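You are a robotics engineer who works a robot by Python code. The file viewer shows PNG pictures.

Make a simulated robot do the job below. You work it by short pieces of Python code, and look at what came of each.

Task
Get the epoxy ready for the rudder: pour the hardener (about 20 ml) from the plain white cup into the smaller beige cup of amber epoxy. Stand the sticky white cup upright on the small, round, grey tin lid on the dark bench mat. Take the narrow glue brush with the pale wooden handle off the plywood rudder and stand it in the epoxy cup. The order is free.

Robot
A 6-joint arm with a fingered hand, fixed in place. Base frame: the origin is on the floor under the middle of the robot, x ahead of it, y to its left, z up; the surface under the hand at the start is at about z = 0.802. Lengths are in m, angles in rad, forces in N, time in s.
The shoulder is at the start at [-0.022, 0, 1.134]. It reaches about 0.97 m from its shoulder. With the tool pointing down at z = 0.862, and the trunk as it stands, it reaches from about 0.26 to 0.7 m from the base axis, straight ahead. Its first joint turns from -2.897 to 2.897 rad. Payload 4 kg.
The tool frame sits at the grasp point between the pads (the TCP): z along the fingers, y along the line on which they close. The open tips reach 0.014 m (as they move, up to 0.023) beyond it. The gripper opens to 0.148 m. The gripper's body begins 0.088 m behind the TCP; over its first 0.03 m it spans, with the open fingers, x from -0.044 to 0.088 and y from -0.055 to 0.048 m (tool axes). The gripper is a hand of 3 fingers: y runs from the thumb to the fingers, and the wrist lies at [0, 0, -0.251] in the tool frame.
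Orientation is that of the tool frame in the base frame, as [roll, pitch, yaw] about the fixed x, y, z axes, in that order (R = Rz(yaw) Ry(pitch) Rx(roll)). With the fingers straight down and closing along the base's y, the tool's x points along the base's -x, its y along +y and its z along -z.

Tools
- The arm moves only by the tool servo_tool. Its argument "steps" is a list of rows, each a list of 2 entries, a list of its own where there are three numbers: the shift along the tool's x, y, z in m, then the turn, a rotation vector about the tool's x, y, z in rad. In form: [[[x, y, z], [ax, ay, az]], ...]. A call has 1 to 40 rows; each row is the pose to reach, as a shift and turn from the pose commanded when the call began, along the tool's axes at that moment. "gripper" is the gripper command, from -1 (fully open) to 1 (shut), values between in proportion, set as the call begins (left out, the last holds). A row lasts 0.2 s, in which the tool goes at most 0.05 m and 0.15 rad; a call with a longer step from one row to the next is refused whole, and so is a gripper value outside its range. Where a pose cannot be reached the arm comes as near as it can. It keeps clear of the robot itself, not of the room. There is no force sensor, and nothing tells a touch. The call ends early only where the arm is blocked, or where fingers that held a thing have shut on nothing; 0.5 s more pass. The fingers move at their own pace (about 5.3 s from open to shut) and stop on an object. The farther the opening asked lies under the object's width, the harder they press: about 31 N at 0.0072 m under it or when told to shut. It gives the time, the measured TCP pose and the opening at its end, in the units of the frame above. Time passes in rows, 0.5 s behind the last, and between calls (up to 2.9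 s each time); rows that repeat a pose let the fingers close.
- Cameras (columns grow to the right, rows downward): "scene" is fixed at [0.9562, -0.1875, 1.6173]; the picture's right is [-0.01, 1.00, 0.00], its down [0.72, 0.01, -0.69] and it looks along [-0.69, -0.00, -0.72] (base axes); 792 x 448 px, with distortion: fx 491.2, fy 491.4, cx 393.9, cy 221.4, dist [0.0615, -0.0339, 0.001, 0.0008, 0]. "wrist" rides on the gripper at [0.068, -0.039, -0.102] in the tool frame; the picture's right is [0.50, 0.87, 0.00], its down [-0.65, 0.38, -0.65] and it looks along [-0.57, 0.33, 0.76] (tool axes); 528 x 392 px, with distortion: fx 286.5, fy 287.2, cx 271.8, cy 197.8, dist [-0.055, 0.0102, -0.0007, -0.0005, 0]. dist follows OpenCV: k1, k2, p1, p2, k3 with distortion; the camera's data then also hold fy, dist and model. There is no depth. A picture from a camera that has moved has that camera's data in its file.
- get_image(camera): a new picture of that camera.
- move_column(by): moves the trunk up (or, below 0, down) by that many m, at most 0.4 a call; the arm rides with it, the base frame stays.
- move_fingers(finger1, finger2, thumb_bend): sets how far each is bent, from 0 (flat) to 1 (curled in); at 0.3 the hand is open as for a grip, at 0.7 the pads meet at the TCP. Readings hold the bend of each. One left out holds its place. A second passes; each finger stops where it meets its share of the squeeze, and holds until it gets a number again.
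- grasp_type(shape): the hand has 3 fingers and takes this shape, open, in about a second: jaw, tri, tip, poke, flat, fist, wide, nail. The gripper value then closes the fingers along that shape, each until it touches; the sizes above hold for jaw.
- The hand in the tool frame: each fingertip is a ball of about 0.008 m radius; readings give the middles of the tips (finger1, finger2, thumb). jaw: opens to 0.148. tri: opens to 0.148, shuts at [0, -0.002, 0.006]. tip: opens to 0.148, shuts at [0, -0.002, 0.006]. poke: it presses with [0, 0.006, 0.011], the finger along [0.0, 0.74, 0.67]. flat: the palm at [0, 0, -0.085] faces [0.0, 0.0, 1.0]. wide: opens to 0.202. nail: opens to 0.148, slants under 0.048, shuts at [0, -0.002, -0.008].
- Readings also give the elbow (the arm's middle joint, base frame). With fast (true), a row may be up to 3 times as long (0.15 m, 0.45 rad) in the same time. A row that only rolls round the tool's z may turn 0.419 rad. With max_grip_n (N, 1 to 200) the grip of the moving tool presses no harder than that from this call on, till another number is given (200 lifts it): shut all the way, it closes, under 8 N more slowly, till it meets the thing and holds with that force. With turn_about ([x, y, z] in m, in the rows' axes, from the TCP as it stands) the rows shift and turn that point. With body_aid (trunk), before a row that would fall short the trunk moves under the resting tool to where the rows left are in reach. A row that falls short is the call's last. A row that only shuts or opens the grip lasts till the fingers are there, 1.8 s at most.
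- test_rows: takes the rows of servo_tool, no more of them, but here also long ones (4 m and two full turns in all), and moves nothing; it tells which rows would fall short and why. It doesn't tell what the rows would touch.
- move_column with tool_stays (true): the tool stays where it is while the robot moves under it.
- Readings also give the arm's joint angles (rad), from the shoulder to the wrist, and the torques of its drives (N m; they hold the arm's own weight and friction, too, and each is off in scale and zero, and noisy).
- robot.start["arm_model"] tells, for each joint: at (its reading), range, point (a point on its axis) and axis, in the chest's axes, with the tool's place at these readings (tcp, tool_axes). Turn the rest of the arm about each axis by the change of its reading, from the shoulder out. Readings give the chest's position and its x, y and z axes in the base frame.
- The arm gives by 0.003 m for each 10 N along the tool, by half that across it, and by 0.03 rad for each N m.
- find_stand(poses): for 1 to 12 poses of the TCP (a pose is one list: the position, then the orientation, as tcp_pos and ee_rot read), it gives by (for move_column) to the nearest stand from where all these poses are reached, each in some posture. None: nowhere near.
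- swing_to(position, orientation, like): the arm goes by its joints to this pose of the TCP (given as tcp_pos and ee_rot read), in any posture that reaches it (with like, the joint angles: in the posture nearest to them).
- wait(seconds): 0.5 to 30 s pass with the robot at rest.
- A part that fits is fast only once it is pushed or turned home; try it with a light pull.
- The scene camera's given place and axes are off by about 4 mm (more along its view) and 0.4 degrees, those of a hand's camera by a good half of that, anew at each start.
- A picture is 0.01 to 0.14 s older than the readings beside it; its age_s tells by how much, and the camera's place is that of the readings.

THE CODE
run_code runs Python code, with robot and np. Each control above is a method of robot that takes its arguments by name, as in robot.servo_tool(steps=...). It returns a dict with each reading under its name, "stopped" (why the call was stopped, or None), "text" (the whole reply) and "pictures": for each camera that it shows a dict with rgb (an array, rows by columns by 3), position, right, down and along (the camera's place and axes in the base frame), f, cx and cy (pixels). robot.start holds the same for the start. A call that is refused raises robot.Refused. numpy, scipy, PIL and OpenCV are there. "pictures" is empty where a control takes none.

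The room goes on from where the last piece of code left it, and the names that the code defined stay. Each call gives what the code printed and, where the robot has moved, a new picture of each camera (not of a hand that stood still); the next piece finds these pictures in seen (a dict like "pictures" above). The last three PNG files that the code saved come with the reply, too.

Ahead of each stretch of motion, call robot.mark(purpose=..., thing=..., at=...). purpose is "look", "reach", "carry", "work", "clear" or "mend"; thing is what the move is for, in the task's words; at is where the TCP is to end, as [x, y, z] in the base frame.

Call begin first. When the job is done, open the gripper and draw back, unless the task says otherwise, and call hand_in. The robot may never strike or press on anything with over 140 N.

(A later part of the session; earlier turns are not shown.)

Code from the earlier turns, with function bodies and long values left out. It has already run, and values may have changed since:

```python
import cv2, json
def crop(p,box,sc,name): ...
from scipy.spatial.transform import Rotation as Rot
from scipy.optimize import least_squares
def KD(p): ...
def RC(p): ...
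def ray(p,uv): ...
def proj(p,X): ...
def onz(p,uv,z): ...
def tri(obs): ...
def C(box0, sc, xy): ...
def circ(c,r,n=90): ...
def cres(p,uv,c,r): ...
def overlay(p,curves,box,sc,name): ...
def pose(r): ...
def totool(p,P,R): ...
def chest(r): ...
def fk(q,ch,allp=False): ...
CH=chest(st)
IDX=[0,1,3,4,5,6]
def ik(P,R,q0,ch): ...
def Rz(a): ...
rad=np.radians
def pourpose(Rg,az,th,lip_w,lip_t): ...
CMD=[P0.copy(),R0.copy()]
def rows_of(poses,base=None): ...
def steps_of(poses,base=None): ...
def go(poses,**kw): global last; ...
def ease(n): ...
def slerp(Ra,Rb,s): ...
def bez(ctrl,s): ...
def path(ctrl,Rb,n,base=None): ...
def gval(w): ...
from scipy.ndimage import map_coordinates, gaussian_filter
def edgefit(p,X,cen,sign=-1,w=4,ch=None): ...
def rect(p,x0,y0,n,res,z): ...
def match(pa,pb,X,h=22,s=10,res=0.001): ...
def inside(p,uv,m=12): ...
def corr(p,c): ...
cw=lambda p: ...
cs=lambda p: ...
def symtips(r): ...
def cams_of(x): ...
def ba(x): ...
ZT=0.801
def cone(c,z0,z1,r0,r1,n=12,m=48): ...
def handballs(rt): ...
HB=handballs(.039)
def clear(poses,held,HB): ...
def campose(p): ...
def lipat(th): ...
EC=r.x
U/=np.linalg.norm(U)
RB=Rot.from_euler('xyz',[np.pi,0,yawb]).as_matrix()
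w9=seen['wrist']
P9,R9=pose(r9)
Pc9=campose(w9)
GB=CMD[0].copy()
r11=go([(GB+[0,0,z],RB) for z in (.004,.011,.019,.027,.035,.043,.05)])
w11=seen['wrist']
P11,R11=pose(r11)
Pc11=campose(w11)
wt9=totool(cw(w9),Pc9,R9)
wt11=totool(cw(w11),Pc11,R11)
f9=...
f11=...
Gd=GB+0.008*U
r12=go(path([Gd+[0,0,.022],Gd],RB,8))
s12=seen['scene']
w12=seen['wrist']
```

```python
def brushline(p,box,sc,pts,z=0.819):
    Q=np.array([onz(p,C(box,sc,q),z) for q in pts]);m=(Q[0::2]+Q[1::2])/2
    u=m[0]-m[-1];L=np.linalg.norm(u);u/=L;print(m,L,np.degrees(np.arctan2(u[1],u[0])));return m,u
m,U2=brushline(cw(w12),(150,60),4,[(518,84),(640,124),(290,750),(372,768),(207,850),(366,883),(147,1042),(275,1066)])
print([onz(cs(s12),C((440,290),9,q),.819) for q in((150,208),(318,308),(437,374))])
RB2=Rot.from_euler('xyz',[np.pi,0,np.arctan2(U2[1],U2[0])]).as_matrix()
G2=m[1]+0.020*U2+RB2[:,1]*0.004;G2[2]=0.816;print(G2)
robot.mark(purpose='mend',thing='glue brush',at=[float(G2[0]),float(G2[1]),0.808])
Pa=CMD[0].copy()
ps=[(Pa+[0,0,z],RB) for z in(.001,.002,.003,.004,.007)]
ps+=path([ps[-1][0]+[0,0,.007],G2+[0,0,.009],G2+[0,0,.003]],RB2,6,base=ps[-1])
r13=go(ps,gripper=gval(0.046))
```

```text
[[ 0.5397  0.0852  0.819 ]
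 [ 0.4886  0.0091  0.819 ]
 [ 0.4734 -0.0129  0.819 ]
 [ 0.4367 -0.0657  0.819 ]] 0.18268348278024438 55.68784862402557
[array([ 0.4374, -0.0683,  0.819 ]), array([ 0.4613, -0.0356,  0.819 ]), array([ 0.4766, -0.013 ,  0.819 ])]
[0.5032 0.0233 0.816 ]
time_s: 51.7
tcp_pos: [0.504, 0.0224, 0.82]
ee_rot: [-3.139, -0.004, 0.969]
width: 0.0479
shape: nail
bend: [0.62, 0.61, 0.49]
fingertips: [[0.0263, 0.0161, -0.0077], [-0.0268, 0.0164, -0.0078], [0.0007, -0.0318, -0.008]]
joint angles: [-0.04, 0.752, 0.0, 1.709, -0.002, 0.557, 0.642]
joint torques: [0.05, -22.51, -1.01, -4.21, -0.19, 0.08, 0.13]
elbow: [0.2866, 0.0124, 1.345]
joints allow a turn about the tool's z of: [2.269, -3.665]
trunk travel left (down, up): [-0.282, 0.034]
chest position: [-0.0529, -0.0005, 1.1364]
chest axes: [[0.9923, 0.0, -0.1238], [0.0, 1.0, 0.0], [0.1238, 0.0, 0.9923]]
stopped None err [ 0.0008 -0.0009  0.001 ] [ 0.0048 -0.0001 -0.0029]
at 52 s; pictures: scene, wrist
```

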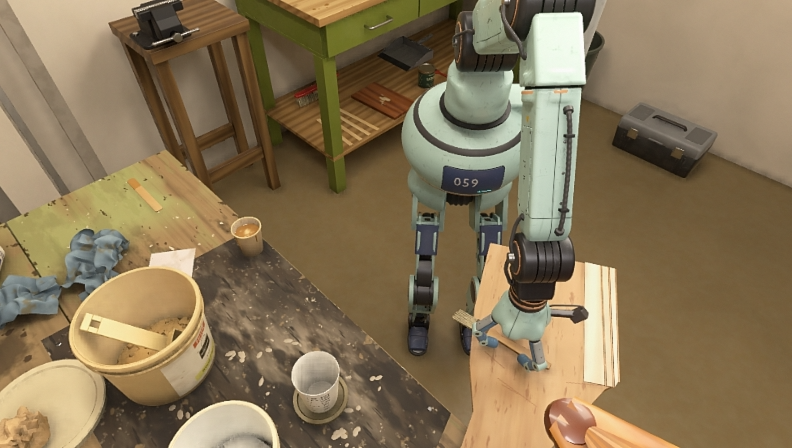

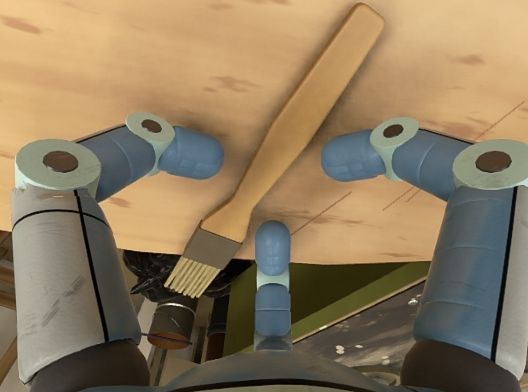

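```python
s13=seen['scene'];w13=seen['wrist'];P13,R13=pose(r13);Pc13=campose(w13);print(Pc13)
wt=totool(cw(w13),Pc13,R13);zt=Pc13[2]-.819
ft=np.array(r13['fingertips'])
overlay(wt,[np.vstack([circ([t[0],t[1],zt],.008,30) for t in ft]),ft,np.c_[np.arange(-.11,.08,.01),np.full(19,-.004),np.full(19,zt)]],(140,0,420,310),3.6,'a.png')
```

```text
[0.5036 0.0233 0.8188]
at 52 s; pictures: a.png
```

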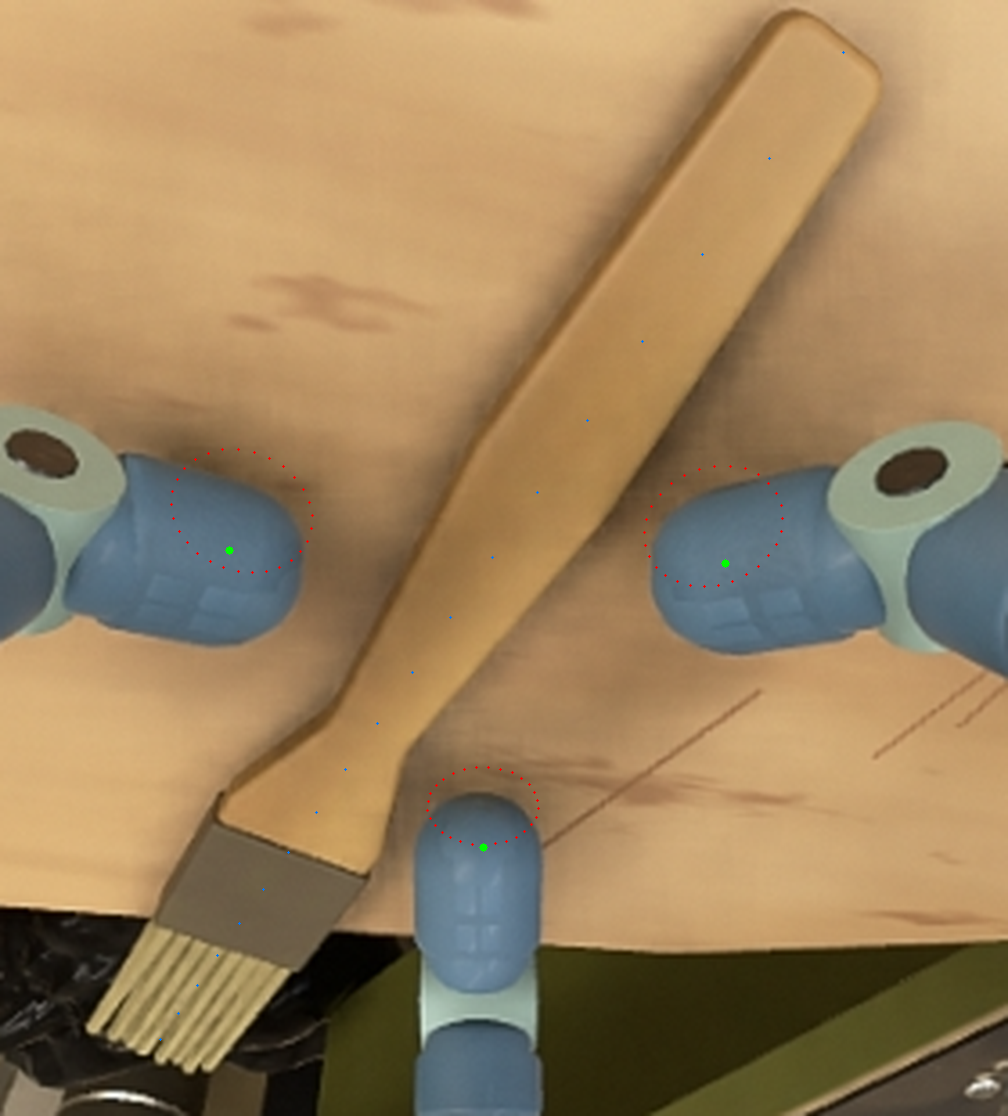

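```python
G2=CMD[0]+RB2@np.array([0.002,-0.0005,0]);G2[2]=0.807
robot.mark(purpose='mend',thing='glue brush',at=list(map(float,G2)))
r14=go(path([G2],RB2,4))
```

```text
time_s: 53.0
tcp_pos: [0.5048, 0.0252, 0.8105]
ee_rot: [-3.139, -0.002, 0.969]
width: 0.0423
shape: nail
bend: [0.64, 0.64, 0.51]
fingertips: [[0.0241, 0.0143, -0.0088], [-0.0246, 0.0138, -0.0094], [-0.0009, -0.0289, -0.0095]]
joint angles: [-0.045, 0.773, 0.0, 1.702, -0.002, 0.545, 0.648]
joint torques: [1.35, -20.81, -0.78, -3.94, -0.16, -0.56, -0.05]
elbow: [0.2928, 0.0149, 1.3379]
joints allow a turn about the tool's z of: [2.269, -3.665]
trunk travel left (down, up): [-0.282, 0.034]
chest position: [-0.0534, -0.0004, 1.1364]
chest axes: [[0.9924, 0.0, -0.1233], [0.0, 1.0, -0.0001], [0.1233, 0.0001, 0.9924]]
stopped None err [ 0.0009 -0.0001  0.0035] [ 0.0031  0.001  -0.0029]
at 53 s; pictures: scene, wrist
```

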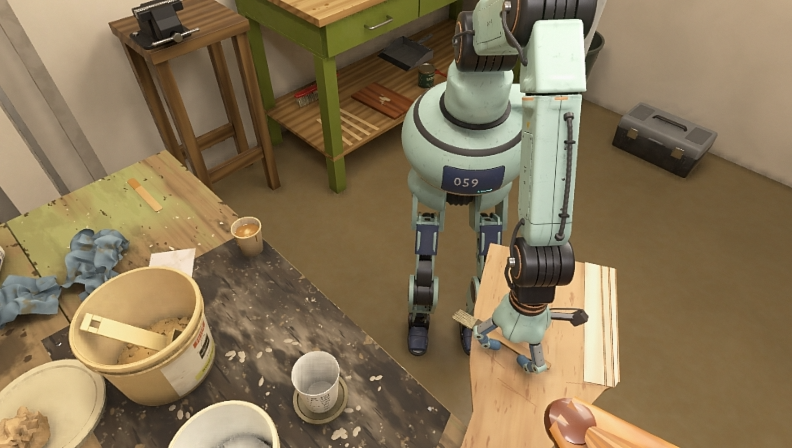

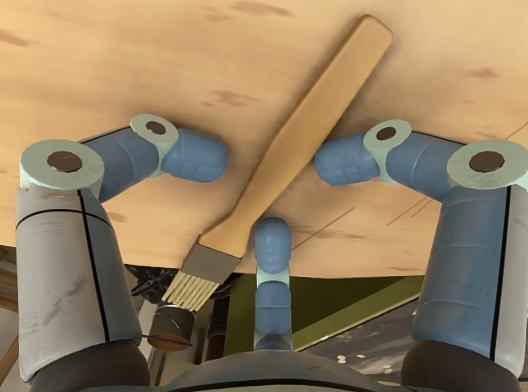

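```python
r15=go([(G2,RB2)],gripper=1.0,max_grip_n=7)
w15=robot.get_image(camera='wrist')['pictures']['wrist'];crop(w15,(140,0,420,320),3.4,'a.png')
if 0.012<r15['width']<0.035:
    robot.mark(purpose='carry',thing='glue brush to the epoxy cup',at=[float(G2[0]),float(G2[1]),0.84])
    r16=go([(G2+[0,0,z],RB2) for z in (.004,.010,.018,.026,.033)])
    w16=robot.get_image(camera='wrist')['pictures']['wrist'];crop(w16,(140,0,420,320),3.4,'b.png')
```

```text
time_s: 53.7
tcp_pos: [0.5048, 0.0248, 0.8086]
ee_rot: [-3.137, -0.002, 0.969]
width: 0.0328
shape: nail
bend: [0.7, 0.7, 0.54]
fingertips: [[0.0171, 0.0096, -0.0112], [-0.0164, 0.0102, -0.0115], [-0.0004, -0.0237, -0.0109]]
joint angles: [-0.044, 0.777, 0.0, 1.702, -0.002, 0.543, 0.646]
joint torques: [-0.1, -22.15, -0.6, -3.14, -0.16, -0.33, -0.04]
elbow: [0.2973, 0.0145, 1.3355]
joints allow a turn about the tool's z of: [2.269, -3.665]
trunk travel left (down, up): [-0.282, 0.034]
chest position: [-0.0532, -0.0005, 1.1363]
chest axes: [[0.9923, 0.0, -0.1235], [0.0, 1.0, 0.0], [0.1235, 0.0, 0.9923]]
stopped None err [ 0.0009 -0.0005  0.0016] [ 0.0042  0.0027 -0.0029]
time_s: 55.2
tcp_pos: [0.5039, 0.0238, 0.8413]
ee_rot: [-3.139, -0.004, 0.969]
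width: 0.0187
shape: nail
bend: [0.72, 0.72, 0.57]
fingertips: [[0.0108, 0.0091, -0.0099], [-0.0117, 0.0089, -0.0097], [-0.0003, -0.0192, -0.0081]]
joint angles: [-0.044, 0.709, 0.0, 1.719, -0.002, 0.59, 0.646]
joint torques: [-0.01, -22.88, -1.04, -3.9, -0.17, 0.1, 0.04]
elbow: [0.2804, 0.0107, 1.3567]
joints allow a turn about the tool's z of: [2.269, -3.665]
trunk travel left (down, up): [-0.282, 0.034]
chest position: [-0.0529, -0.0006, 1.1364]
chest axes: [[0.9923, 0.0, -0.1238], [0.0, 1.0, 0.0], [0.1238, 0.0, 0.9923]]
stopped None err [ 0.     -0.0015  0.0013] [ 0.0048 -0.0001 -0.0029]
at 55 s; pictures: scene, wrist, a.png, b.png
```

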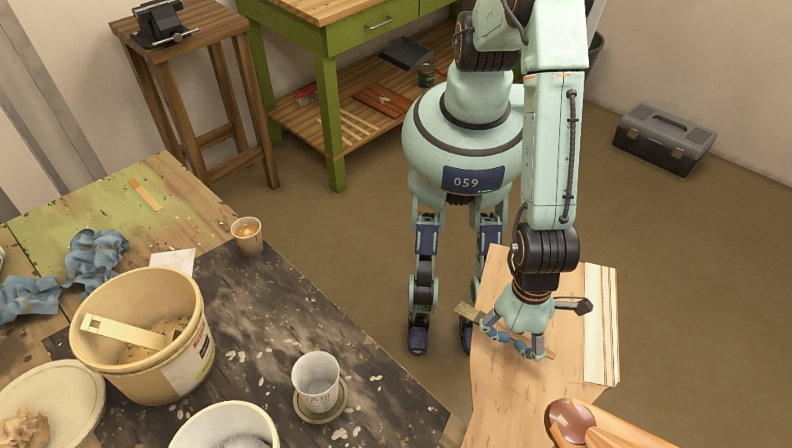

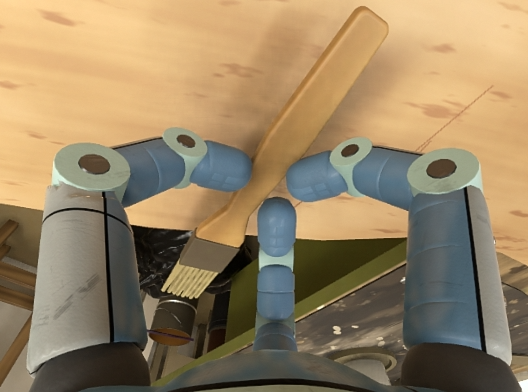

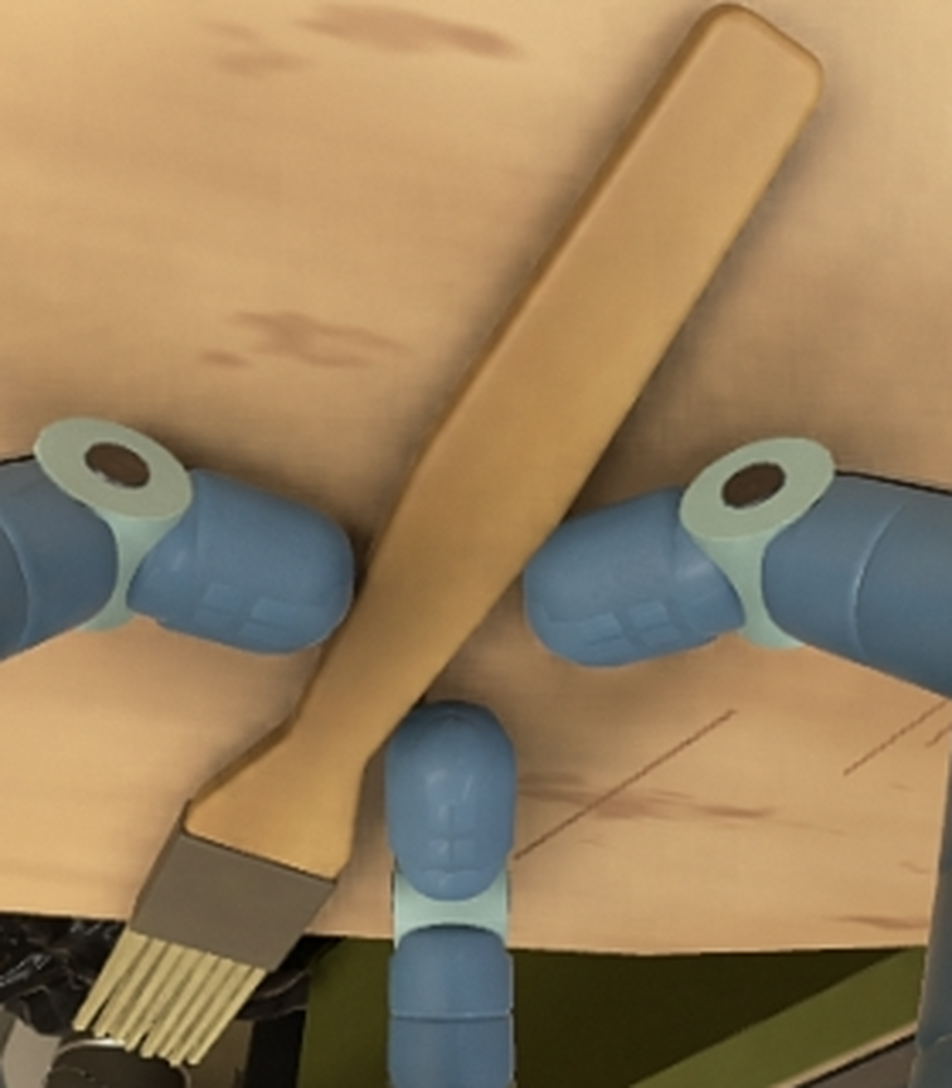

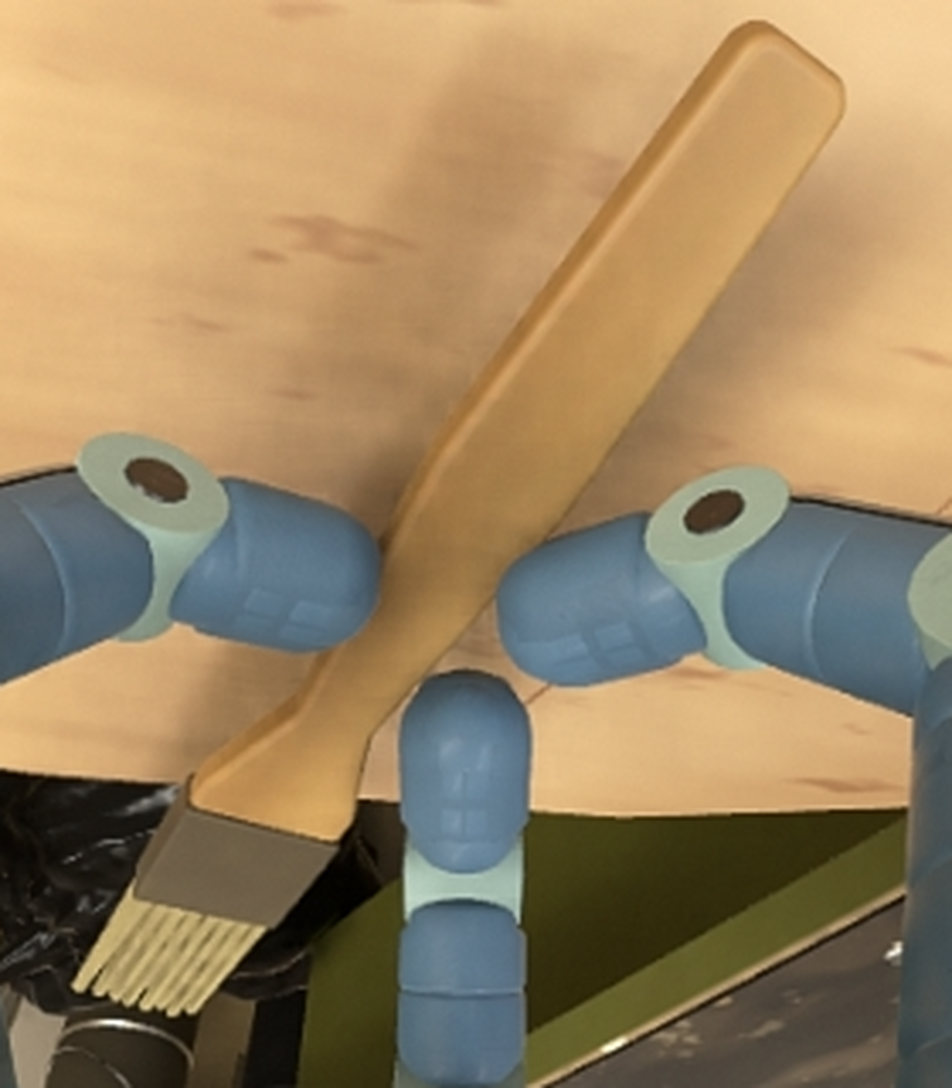

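```python
s16=seen['scene'];w16=seen['wrist'];P16,R16=pose(r16);Pc16=campose(w16)
w16b=robot.get_image(camera='wrist')['pictures']['wrist']
crop(w16b,(150,130,340,310),6,'a.png');crop(s16,(440,285,570,385),9,'b.png');crop(w16b,(270,0,410,140),6,'c.png')
```

```text
at 55 s; pictures: a.png, b.png, c.png
```

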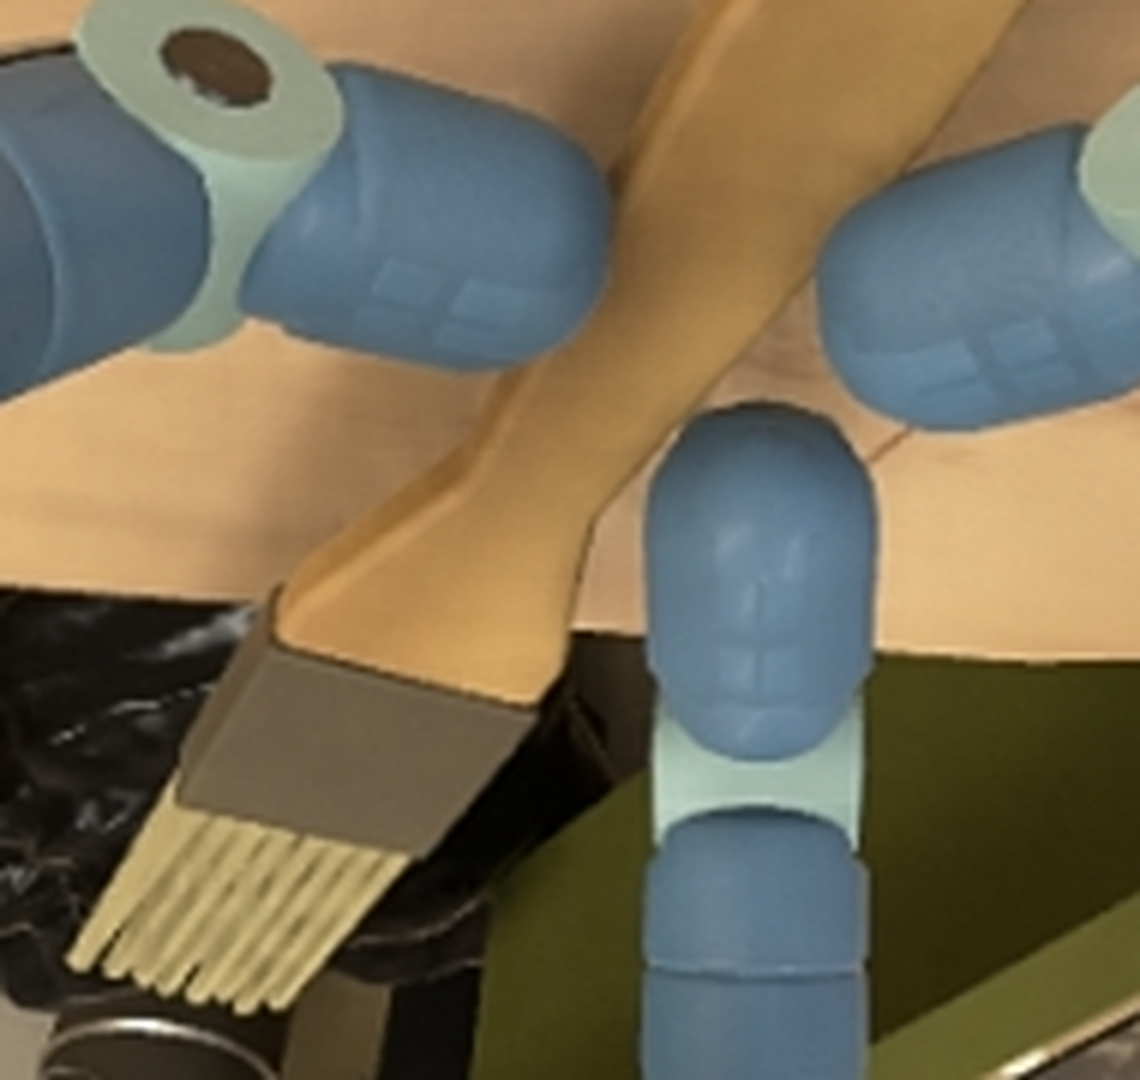

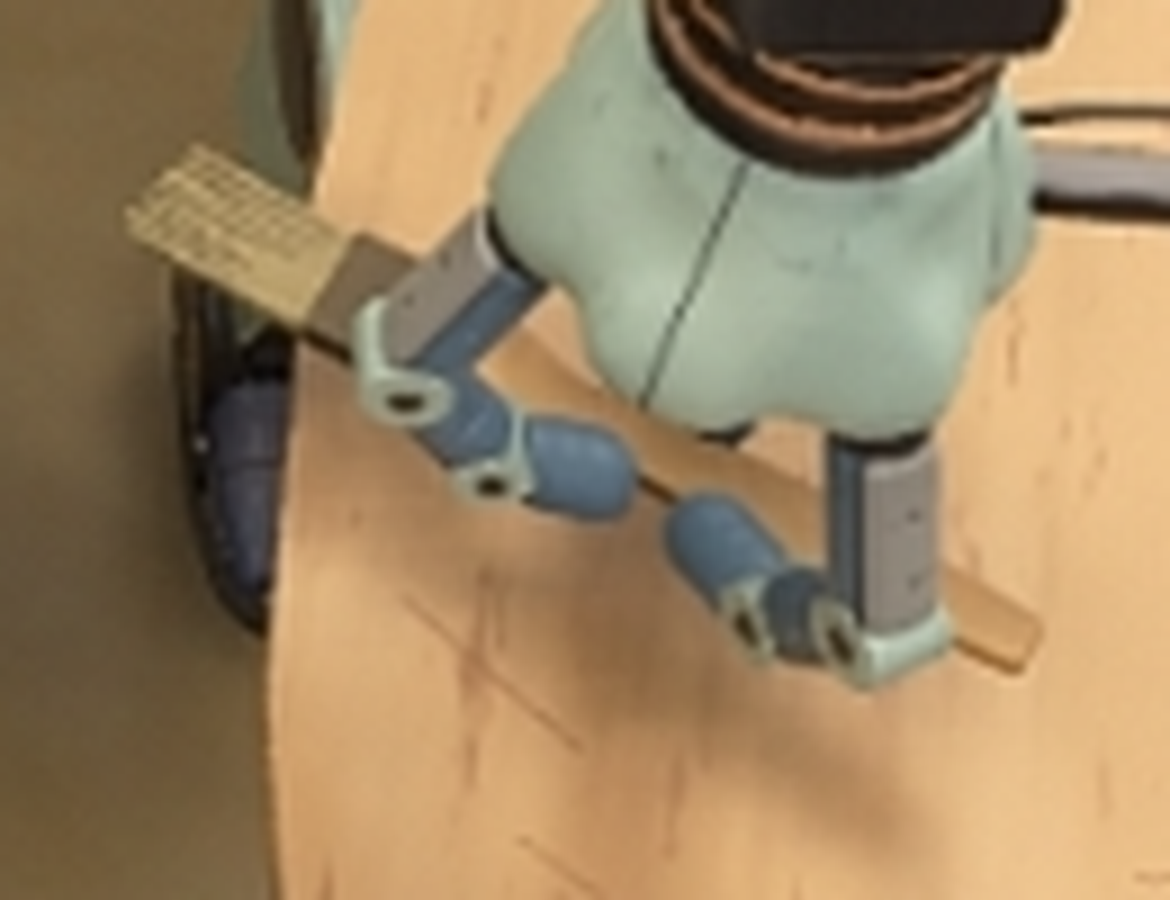

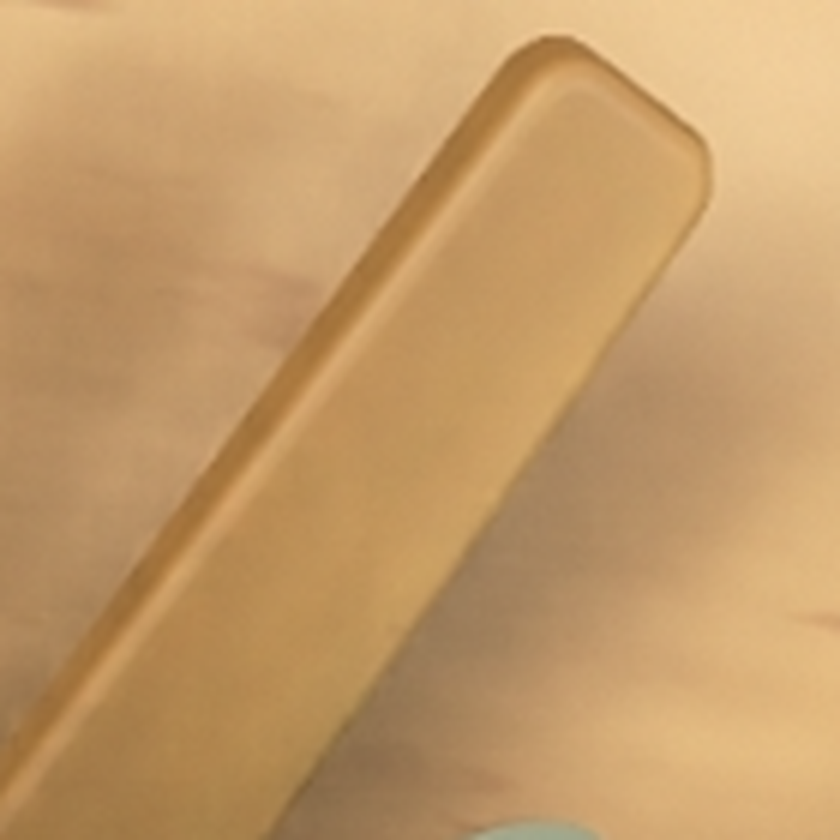

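```python
P15,R15=pose(r15)
camT=totool(cw(w16b),Pc16,R16)
k15=C((140,0),3.4,[(712,12),(823,80),(293,735),(364,768),(182,833),(334,882),(130,928),(274,970),(78,1028),(195,1062)])
k16=np.vstack([C((270,0),6,[(560,55),(712,185)]),C((150,130),6,[(467,478),(592,520),(274,643),(540,712),(175,806),(428,858),(75,968),(285,1008)])])
for ztop in(-.0085,-.010):
    Mdl=np.array([onz(camT,q,ztop+dz) for q,dz in zip(k15,[0,0,0,0,-.001,-.001,-.001,-.001,.001,.001])])
    f=lambda x:(proj(camT,Rot.from_rotvec(x[:3]).apply(Mdl)+x[3:])-k16).ravel()
    r=least_squares(f,np.zeros(6));Rr=Rot.from_rotvec(r.x[:3])
    print(ztop,r.x,np.abs(r.fun).max());print(Mdl[[0,1,2,3,8,9]]);print('balls in flat frame',Rr.inv().apply(np.array(r16['fingertips'])-r.x[3:]))
    print(Rr.apply(Mdl[[0,1,8,9]])+r.x[3:])
for a,b_ in ((k16[9],(125,215)),(k16[8],(198,145)),(k16[7],(300,322)),(k16[6],(362,233)),(k16[1],(1022,668)),(k16[0],(1046,626))):
    X,e=tri([(cw(w16b),a),(cs(s16),C((440,285),9,b_))]);print(X,R16.T@(X-Pc16),e)
print(np.abs(w16['rgb'].astype(float)-w16b['rgb']).mean())
```

```text
-0.0085 [0.1291 0.0337 0.0334 0.0005 0.0006 0.0049] 1.9598831900095774
[[ 0.0679 -0.0146 -0.0085]
 [ 0.0689 -0.0031 -0.0085]
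 [-0.0264 -0.0101 -0.0085]
 [-0.0273  0.0013 -0.0085]
 [-0.122  -0.0135 -0.0075]
 [-0.1229  0.011  -0.0075]]
balls in flat frame [[ 0.0111  0.0062 -0.0153]
 [-0.0114  0.0067 -0.0159]
 [-0.0011 -0.0213 -0.0103]]
[[ 0.0684 -0.0104 -0.0076]
 [ 0.0691  0.0011 -0.0061]
 [-0.1212 -0.0161 -0.0005]
 [-0.1229  0.0081  0.0027]]
-0.01 [0.129  0.0337 0.0334 0.0005 0.0004 0.0049] 1.9607836421594698
[[ 0.0678 -0.015  -0.01  ]
 [ 0.0689 -0.0037 -0.01  ]
 [-0.025  -0.0105 -0.01  ]
 [-0.0259  0.0007 -0.01  ]
 [-0.1191 -0.0138 -0.009 ]
 [-0.12    0.0103 -0.009 ]]
balls in flat frame [[ 0.0111  0.0064 -0.0154]
 [-0.0114  0.007  -0.016 ]
 [-0.0011 -0.021  -0.0104]]
[[ 0.0683 -0.0108 -0.0091]
 [ 0.069   0.0004 -0.0077]
 [-0.1183 -0.0164 -0.0021]
 [-0.12    0.0074  0.0011]]
[ 0.4424 -0.0759  0.8409] [-0.1158  0.0073 -0.001 ] [array([ 0.2, -0.1]), array([-0. , -0.1])]
[ 0.4255 -0.0595  0.8443] [-0.1118 -0.0159 -0.0044] [array([ 2.4, -1.2]), array([ 0. , -0.9])]
[ 0.4673 -0.0431  0.8433] [-0.0746  0.0092 -0.0033] [array([ 2.5, -1.6]), array([-0.1, -1. ])]
[ 0.4472 -0.0284  0.8465] [-0.0738 -0.0156 -0.0064] [array([ 4.1, -2.1]), array([-0.1, -1.4])]
[0.5433 0.0818 0.8457] [ 0.0713  0.0012 -0.0051] [array([ 6. , -8.6]), array([-1.6, -0.8])]
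[0.5347 0.0882 0.8459] [ 0.0717 -0.0095 -0.0053] [array([ 5.9, -9.6]), array([-1.6, -0.8])]
2.766038896619254
at 55 s; pictures: none, as the robot has not moved
```

```python
r17=robot.wait(seconds=2.0);print(r17['text'])
w17=robot.get_image(camera='wrist')['pictures']['wrist']
def track(a,b,pts,win=13):
    g=lambda p:cv2.cvtColor(p['rgb'],cv2.COLOR_RGB2GRAY)
    q,stt,err=cv2.calcOpticalFlowPyrLK(g(a),g(b),np.float32(pts).reshape(-1,1,2),None,winSize=(win,win),maxLevel=1)
    return q.reshape(-1,2)-pts
print(np.c_[track(w16,w16b,k16),track(w16b,w17,k16)])
crop(w17,(150,130,340,310),6,'a.png')
```

```text
time_s: 57.2
tcp_pos: [0.5039, 0.0239, 0.8411]
ee_rot: [-3.139, -0.004, 0.969]
width: 0.0187
shape: nail
bend: [0.72, 0.72, 0.57]
fingertips: [[0.0108, 0.0091, -0.0099], [-0.0117, 0.0089, -0.0097], [-0.0003, -0.0192, -0.0081]]
joint angles: [-0.044, 0.709, 0.0, 1.719, -0.002, 0.592, 0.646]
joint torques: [0.39, -23.25, -1.05, -3.99, -0.13, -0.04, -0.04]
elbow: [0.2821, 0.0119, 1.3558]
trunk travel left (down, up): [-0.282, 0.034]
chest position: [-0.0529, -0.0005, 1.1364]
chest axes: [[0.9923, 0.0, -0.1238], [0.0, 1.0, 0.0], [0.1238, 0.0, 0.9923]]
[[ 0.1312 -0.028   2.4995  2.2817]
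 [ 0.1467 -0.3504  2.1408  2.4608]
 [-0.2217  0.3241 -0.0324 -0.2018]
 [-0.0692  0.228  -0.4073 -0.0037]
 [ 0.0505 -0.0371 -0.5107 -0.2511]
 [-0.0234 -0.0405 -0.4526 -0.5179]
 [-0.0321  0.1231 -0.7126 -0.8373]
 [-0.1039  0.0711 -0.9486 -0.8454]
 [ 0.0303 -0.027  -1.1169 -1.034 ]
 [-0.0029 -0.0318 -1.0976 -1.3778]]
at 57 s; pictures: scene, wrist, a.png
```

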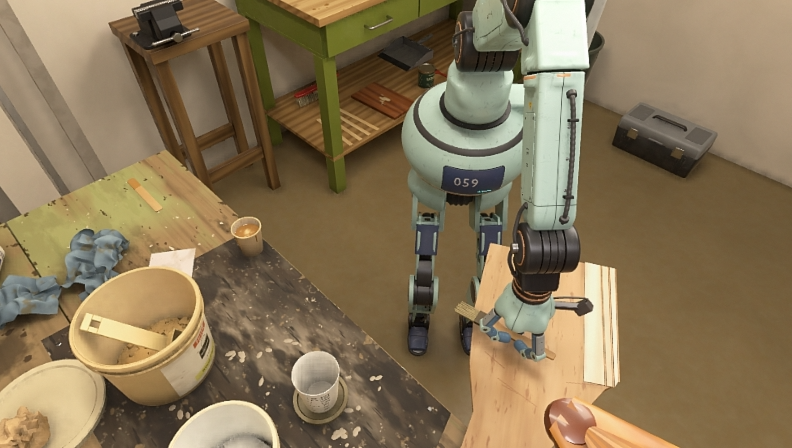

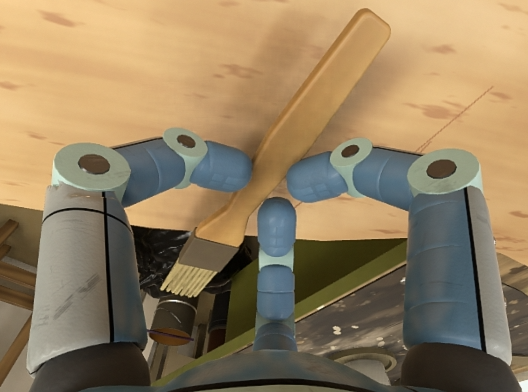

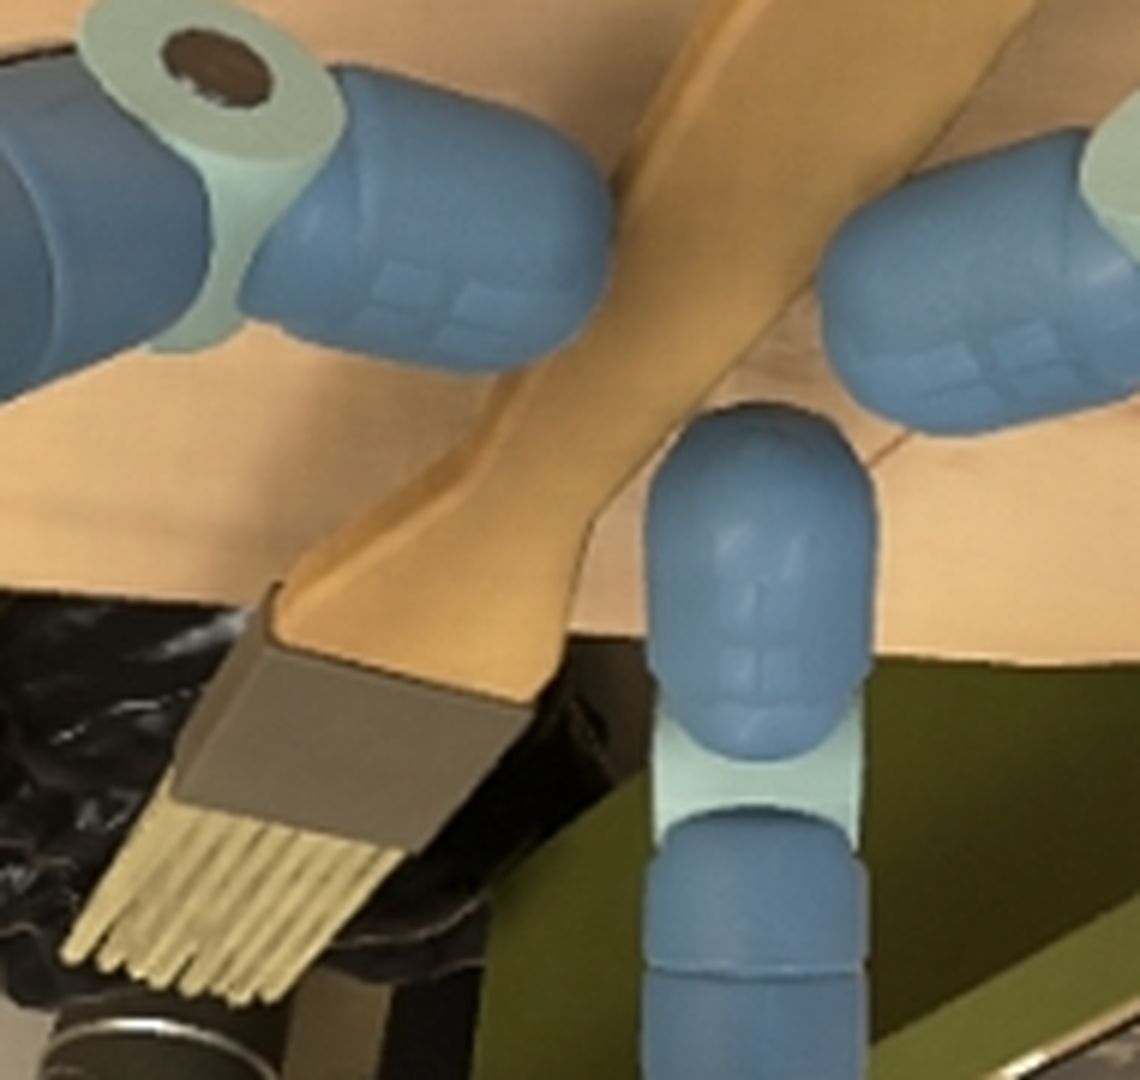

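```python
k17=k16+track(w16b,w17,k16)
r18=robot.wait(seconds=1.5);print(r18['time_s'],r18['fingertips'],r18['width'])
w18=robot.get_image(camera='wrist')['pictures']['wrist']
print(track(w17,w18,k17))
jp=np.array([(186,141),(350,151),(94,164),(438,168),(277,293)],float)
print(np.c_[track(w16b,w17,jp,21),track(w17,w18,jp,21)])
```

```text
58.7 [[0.0108, 0.0091, -0.0099], [-0.0117, 0.0089, -0.0097], [-0.0003, -0.0192, -0.0081]] 0.0187
[[   0.5285   -0.1704]
 [  -8.2523  -48.088 ]
 [-198.737   211.4752]
 [ -42.6456  202.9493]
 [   0.2221   -0.2804]
 [   0.0073   -0.28  ]
 [  -0.1384    0.5099]
 [  -0.447     0.3291]
 [   0.1408   -0.1449]
 [   0.0913   -0.2535]]
[[  0.2012   0.2293   0.0056  -0.0042]
 [  0.2456   0.5855   0.0096   0.0019]
 [ -0.0715  -0.0114  -0.157   -0.0256]
 [  0.1575   0.4247  -0.1765  -0.0471]
 [  0.3817   0.0421 -72.847   -6.3241]]
at 59 s; pictures: scene, wrist
```

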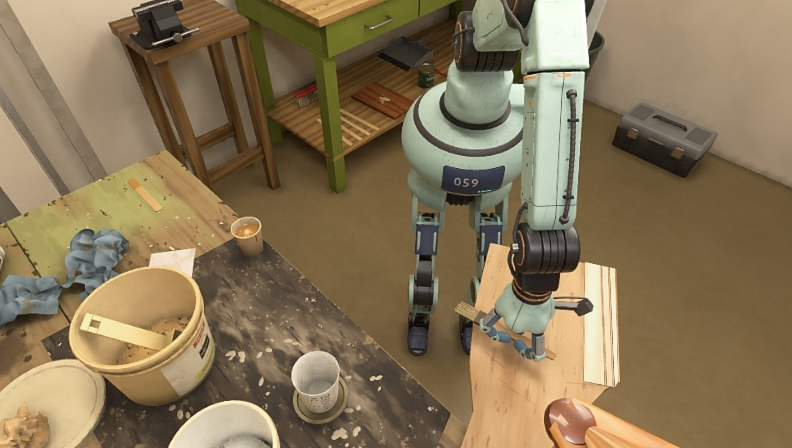

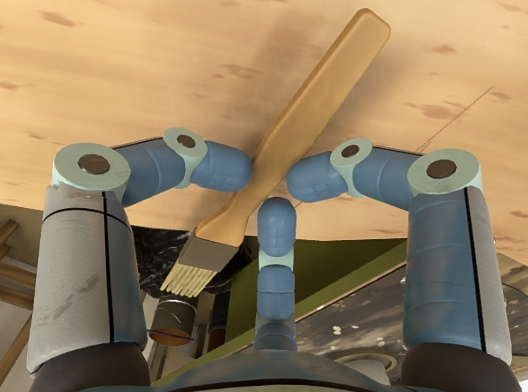

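```python
def ncc(a,b,pts,h=9,s=12):
    g=lambda p:gaussian_filter(p['rgb'].astype(np.float32).mean(2),.8);A=np.pad(g(a),40,'edge');B=np.pad(g(b),40,'edge');o=[]
    for x,y in np.int32(np.round(pts))+40:
        Mx=cv2.matchTemplate(B[y-h-s:y+h+s+1,x-h-s:x+h+s+1],A[y-h:y+h+1,x-h:x+h+1],cv2.TM_CCOEFF_NORMED);i,j=np.unravel_index(Mx[1:-1,1:-1].argmax(),(2*s-1,)*2);i+=1;j+=1
        o.append([j-s+.5*(Mx[i,j-1]-Mx[i,j+1])/(Mx[i,j-1]-2*Mx[i,j]+Mx[i,j+1]),i-s+.5*(Mx[i-1,j]-Mx[i+1,j])/(Mx[i-1,j]-2*Mx[i,j]+Mx[i+1,j]),Mx[i,j]])
    return np.array(o)
print(ncc(w17,w18,k17))
def onfinger(uv,a,off):
    nrm=np.array([-np.sin(a),np.cos(a),0]);d=ray(camT,np.array(uv,float));o=camT['position'];X=o+d*(off-o@nrm)/(d@nrm);return X@[np.cos(a),np.sin(a),0],X[2]
print('f1 closed',onfinger((350,151),rad(30),-.009),onfinger((438,168),rad(30),-.010),'thumb',onfinger((186,141),rad(270),.009),onfinger((94,164),rad(270),.010))
print('f1 open.04',onfinger((386,133),rad(30),-.009),onfinger((485,161),rad(30),-.010))
Mdl=np.array([onz(camT,q,-.009+dz) for q,dz in zip(k15,[0,0,0,0,-.001,-.001,-.001,-.001,.001,.001])])
def fitbrush(k,idx=slice(None)):
    r=least_squares(lambda x:(proj(camT,Rot.from_rotvec(x[:3]).apply(Mdl[idx])+x[3:])-k[idx]).ravel(),[.13,.03,.03,0,0,.005]);Rr=Rot.from_rotvec(r.x[:3])
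    tp=Rr.apply(Mdl[8:].mean(0)+[0,0,.002])+r.x[3:];en=Rr.apply(Mdl[:2].mean(0)+[0,0,.003])+r.x[3:]
    ex=(en-tp)/np.linalg.norm(en-tp);ez=Rr.apply([0,0,1]);ez-=ex*(ez@ex);ez/=np.linalg.norm(ez)
    print(r.x,np.abs(r.fun).max(),tp,en);return tp,np.c_[ex,np.cross(ez,ex),ez]
TIP,RBR=fitbrush(k17)
def brushpts():
    o=[]
    for x in np.arange(0,.188,.003):
        hw=np.interp(x,[0,.04,.041,.067,.093,.135,.187],[.0115,.0115,.0123,.0123,.0057,.0085,.0057]);ht=np.interp(x,[0,.04,.041,.067,.07,.187],[.003,.003,.004,.004,.003,.003])
        o+=[[x,a*hw,b*ht] for a in(-1,1) for b in(-1,1)]
    return np.array(o)
BP=brushpts()
```

```text
[[ 0.0155 -0.0104  0.9999]
 [ 0.0079  0.0656  0.9996]
 [ 0.001   0.0061  0.9992]
 [-0.0247 -0.0003  0.9992]
 [ 0.0041  0.0088  0.9999]
 [ 0.0001 -0.0092  1.    ]
 [-0.0167 -0.0246  1.    ]
 [ 0.0073 -0.0084  1.    ]
 [ 0.0052 -0.0302  0.9999]
 [ 0.0014 -0.0133  1.    ]]
f1 closed (np.float64(0.034962563763021606), np.float64(-0.021364980054349794)) (np.float64(0.0535354410450499), np.float64(-0.0456723206841021)) thumb (np.float64(0.0393879814999319), np.float64(-0.018773846823224194)) (np.float64(0.05691781281166831), np.float64(-0.04663572254327506))
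f1 open.04 (np.float64(0.04763867104327361), np.float64(-0.020421076336956362)) (np.float64(0.06282149332417351), np.float64(-0.04935271691826383))
[0.1385 0.0406 0.0421 0.0004 0.0006 0.0048] 1.9201701580582835 [-0.1211 -0.0054  0.0033] [ 0.0687 -0.0044 -0.0049]
at 59 s; pictures: none, as the robot has not moved
```

```python
def handballs2(ks):
    o=[]
    for a,k in zip(rad([30,150,270]),ks):
        k=np.array(k)
        for i in range(3):
            for s in np.linspace(0,1,6):
                q=k[i]*(1-s)+k[i+1]*s;o.append([q[0]*np.cos(a),q[0]*np.sin(a),q[1],q[2]])
    return np.vstack([o,HB[54:]])
kc=[[.04,-.09,.013],[.0535,-.046,.013],[.035,-.021,.0115],[.0145,-.0098,.009]]
kt=[[.04,-.09,.013],[.057,-.0466,.013],[.0394,-.019,.0115],[.019,-.008,.009]]
ko=[[.04,-.09,.013],[.063,-.049,.013],[.0476,-.0204,.0115],[.0283,-.008,.009]]
HC=handballs2([kc,kc,kt]);HO=handballs2([ko]*3);HA=np.vstack([HC,HO])
ZR=0.871
def brushpose(az,phi,psi,tipw):
    a=np.array([np.cos(az),np.sin(az),0]);up=np.array([0,0,1.])
    ex=np.sin(phi)*a+np.cos(phi)*up;ez=np.cos(phi)*a-np.sin(phi)*up
    Rb=np.c_[ex,np.cross(ez,ex),ez]@Rot.from_euler('x',psi).as_matrix();R=Rb@RBR.T
    return tipw-R@TIP,R
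def cupclear(P,R,H=None):
    H=HA if H is None else H
    b=P+(TIP+BP@RBR.T)@R.T;rr=np.linalg.norm(b[:,:2]-EC[:2],axis=1)
    rin=np.interp(b[:,2],[ZT,ZR],[.020,.0277]);cb=np.where(b[:,2]<ZR,rin-rr,np.hypot(rr-.029,b[:,2]-ZR)-.0013).min()
    h=P+H[:,:3]@R.T;rh=np.linalg.norm(h[:,:2]-EC[:2],axis=1)
    chh=(np.hypot(rh-.030,np.maximum(h[:,2]-ZR,0))-H[:,3]).min()
    return cb,chh
az=rad(-15);a=np.array([np.cos(az),np.sin(az),0]);bb=np.cross(a,[0,0,1])
for phi in(15,20,25,28):
  for psi in(-30,-15,0,15,30,45):
    best=None
    for z in np.arange(.804,.84,.002):
        for h in np.arange(-.016,-.004,.002):
            for l in(-.002,0,.002):
                P,R=brushpose(az,rad(phi),rad(psi),np.array([EC[0],EC[1],z])+h*a+l*bb);cb,chh=cupclear(P,R)
                if cb>.003 and chh>.006 and (best is None or cb>best[3]): best=(z,h,l,cb,chh)
        if best: break
    print(phi,psi,np.array(best) if best else None)
```

```text
15 -30 [ 0.804  -0.008  -0.002   0.0033  0.0061]
15 -15 [ 0.806  -0.006  -0.002   0.0053  0.0071]
15 0 [ 0.806  -0.006   0.      0.0061  0.0063]
15 15 [ 0.808  -0.006   0.002   0.0056  0.0077]
15 30 [ 0.808  -0.006   0.      0.0046  0.0062]
15 45 [ 0.808  -0.006   0.002   0.0039  0.0067]
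20 -30 [ 0.816  -0.008   0.      0.0036  0.019 ]
20 -15 [ 0.804  -0.008   0.      0.0031  0.0063]
20 0 [ 0.806  -0.008   0.      0.0049  0.0068]
20 15 [ 0.808  -0.008   0.      0.0035  0.0069]
20 30 [ 0.816  -0.008   0.      0.0036  0.0129]
20 45 [ 0.818  -0.008   0.      0.0032  0.0135]
25 -30 [ 0.824  -0.01    0.      0.0033  0.0285]
25 -15 [ 0.82   -0.01    0.      0.0034  0.0237]
25 0 [ 0.814  -0.01    0.      0.0031  0.0151]
25 15 [ 0.82   -0.01    0.      0.0034  0.0179]
25 30 [ 0.824  -0.01    0.      0.0033  0.0193]
25 45 [ 0.828  -0.01    0.002   0.0033  0.0219]
28 -30 [ 0.83   -0.01    0.002   0.0033  0.0356]
28 -15 [ 0.826  -0.012  -0.002   0.0035  0.0305]
28 0 [ 0.818  -0.012   0.      0.0033  0.0185]
28 15 [ 0.826  -0.012   0.002   0.0035  0.0231]
28 30 [ 0.83   -0.01   -0.002   0.0033  0.0237]
28 45 [ 0.832  -0.01   -0.002   0.0033  0.0232]
at 59 s; pictures: none, as the robot has not moved
```

```python
Ph,Rh=brushpose(az,rad(20),0,np.array([EC[0],EC[1],0.893])+0.004*a);print(Ph)
Pa,Ra=CMD[0].copy(),CMD[1].copy();n=30;ps=[]
for t in np.arange(1,n+1)/n:
    s=0.5-0.5*np.cos(np.pi*t);u=0.5-0.5*np.cos(np.pi*np.clip((t-.03)/.87,0,1))
    ps.append((bez([Pa,Pa+[0,0,.14],[.50,-.25,1.06],Ph+[.04,.05,.05],Ph],s),slerp(Ra,Rh,u)))
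print(steps_of(ps));q=np.array(r18['joint angles'])
for P,R in ps:
    q,e=ik(P,R,q,CH);print(np.round(P,3),np.round(P+R@TIP,3),np.round(q[IDX],2),round(e,4))
Pf,Rf=brushpose(az,rad(23),0,np.array([EC[0],EC[1],0.807])-0.010*a)
print(robot.test_rows(steps=rows_of(ps+[(Pf,Rf),(Pf-0.08*Rf[:,2]+[0,0,.03],Rf)]))['text'])
```

```text
[ 0.3088 -0.5104  1.0064]
(np.float64(0.04230032156695113), 0.10301534508712665)
[0.504 0.025 0.842] [ 0.431 -0.072  0.838] [-0.05  0.71  1.71 -0.01  0.6   0.66] 0.0
[0.504 0.025 0.846] [ 0.431 -0.072  0.842] [-0.05  0.7   1.72 -0.01  0.6   0.66] 0.0
[0.504 0.024 0.853] [ 0.429 -0.071  0.848] [-0.05  0.67  1.74 -0.    0.59  0.66] 0.0
[0.504 0.022 0.864] [ 0.428 -0.072  0.856] [-0.04  0.64  1.76  0.01  0.57  0.67] 0.0
[0.504 0.018 0.876] [ 0.425 -0.073  0.865] [-0.03  0.61  1.8   0.02  0.54  0.68] 0.0
[0.503 0.011 0.89 ] [ 0.422 -0.077  0.876] [-0.01  0.56  1.84  0.04  0.51  0.68] 0.0
[0.502 0.001 0.906] [ 0.418 -0.084  0.886] [0.01 0.51 1.88 0.07 0.47 0.68] 0.0
[ 0.501 -0.014  0.922] [ 0.413 -0.094  0.897] [0.05 0.46 1.93 0.12 0.42 0.65] 0.0
[ 0.499 -0.033  0.939] [ 0.409 -0.108  0.908] [0.09 0.4  1.98 0.2  0.37 0.59] 0.0
[ 0.495 -0.058  0.956] [ 0.403 -0.126  0.918] [0.15 0.35 2.04 0.32 0.32 0.48] 0.0
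[ 0.49  -0.086  0.972] [ 0.396 -0.149  0.927] [0.23 0.3  2.09 0.53 0.27 0.28] 0.0
[ 0.483 -0.119  0.987] [ 0.389 -0.174  0.934] [ 0.31  0.26  2.13  0.84  0.25 -0.03] 0.0
[ 0.474 -0.155  1.001] [ 0.381 -0.203  0.94 ] [ 0.41  0.23  2.17  1.18  0.27 -0.37] 0.0
[ 0.464 -0.194  1.013] [ 0.372 -0.233  0.944] [ 0.52  0.22  2.2   1.46  0.32 -0.66] 0.0
[ 0.451 -0.233  1.022] [ 0.363 -0.265  0.946] [ 0.63  0.22  2.21  1.65  0.39 -0.85] 0.0
[ 0.438 -0.272  1.029] [ 0.353 -0.297  0.946] [ 0.73  0.23  2.22  1.77  0.48 -0.97] 0.0
[ 0.422 -0.31   1.034] [ 0.342 -0.328  0.945] [ 0.84  0.26  2.22  1.85  0.57 -1.04] 0.0
[ 0.407 -0.346  1.037] [ 0.332 -0.357  0.942] [ 0.93  0.3   2.21  1.91  0.65 -1.09] 0.0
[ 0.391 -0.378  1.038] [ 0.322 -0.383  0.939] [ 1.01  0.34  2.2   1.95  0.73 -1.12] 0.0
[ 0.376 -0.407  1.037] [ 0.312 -0.407  0.934] [ 1.07  0.39  2.18  1.98  0.8  -1.14] 0.0
[ 0.362 -0.432  1.035] [ 0.304 -0.428  0.928] [ 1.13  0.44  2.16  2.02  0.86 -1.15] 0.0
[ 0.349 -0.453  1.031] [ 0.296 -0.445  0.923] [ 1.17  0.48  2.14  2.04  0.91 -1.16] 0.0
[ 0.338 -0.47   1.027] [ 0.29  -0.459  0.917] [ 1.21  0.52  2.13  2.07  0.95 -1.17] 0.0
[ 0.329 -0.483  1.023] [ 0.284 -0.47   0.911] [ 1.23  0.55  2.11  2.09  0.99 -1.17] 0.0
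[ 0.322 -0.493  1.018] [ 0.28  -0.478  0.906] [ 1.25  0.58  2.1   2.1   1.01 -1.17] 0.0
[ 0.317 -0.5    1.014] [ 0.276 -0.484  0.901] [ 1.26  0.6   2.09  2.1   1.03 -1.18] 0.0
[ 0.313 -0.505  1.011] [ 0.273 -0.489  0.898] [ 1.27  0.61  2.08  2.1   1.04 -1.18] 0.0
[ 0.311 -0.508  1.009] [ 0.271 -0.492  0.895] [ 1.28  0.62  2.07  2.1   1.04 -1.18] 0.0
[ 0.309 -0.51   1.007] [ 0.269 -0.494  0.894] [ 1.28  0.63  2.07  2.09  1.04 -1.18] 0.0
[ 0.309 -0.51   1.006] [ 0.269 -0.495  0.893] [ 1.29  0.63  2.06  2.09  1.04 -1.18] 0.0
every row is in reach
fingertips at the last pose, as now bent (base frame): [[0.227, -0.485, 0.997], [0.218, -0.483, 0.976], [0.235, -0.459, 0.984]]
at 59 s; pictures: scene, wrist
```

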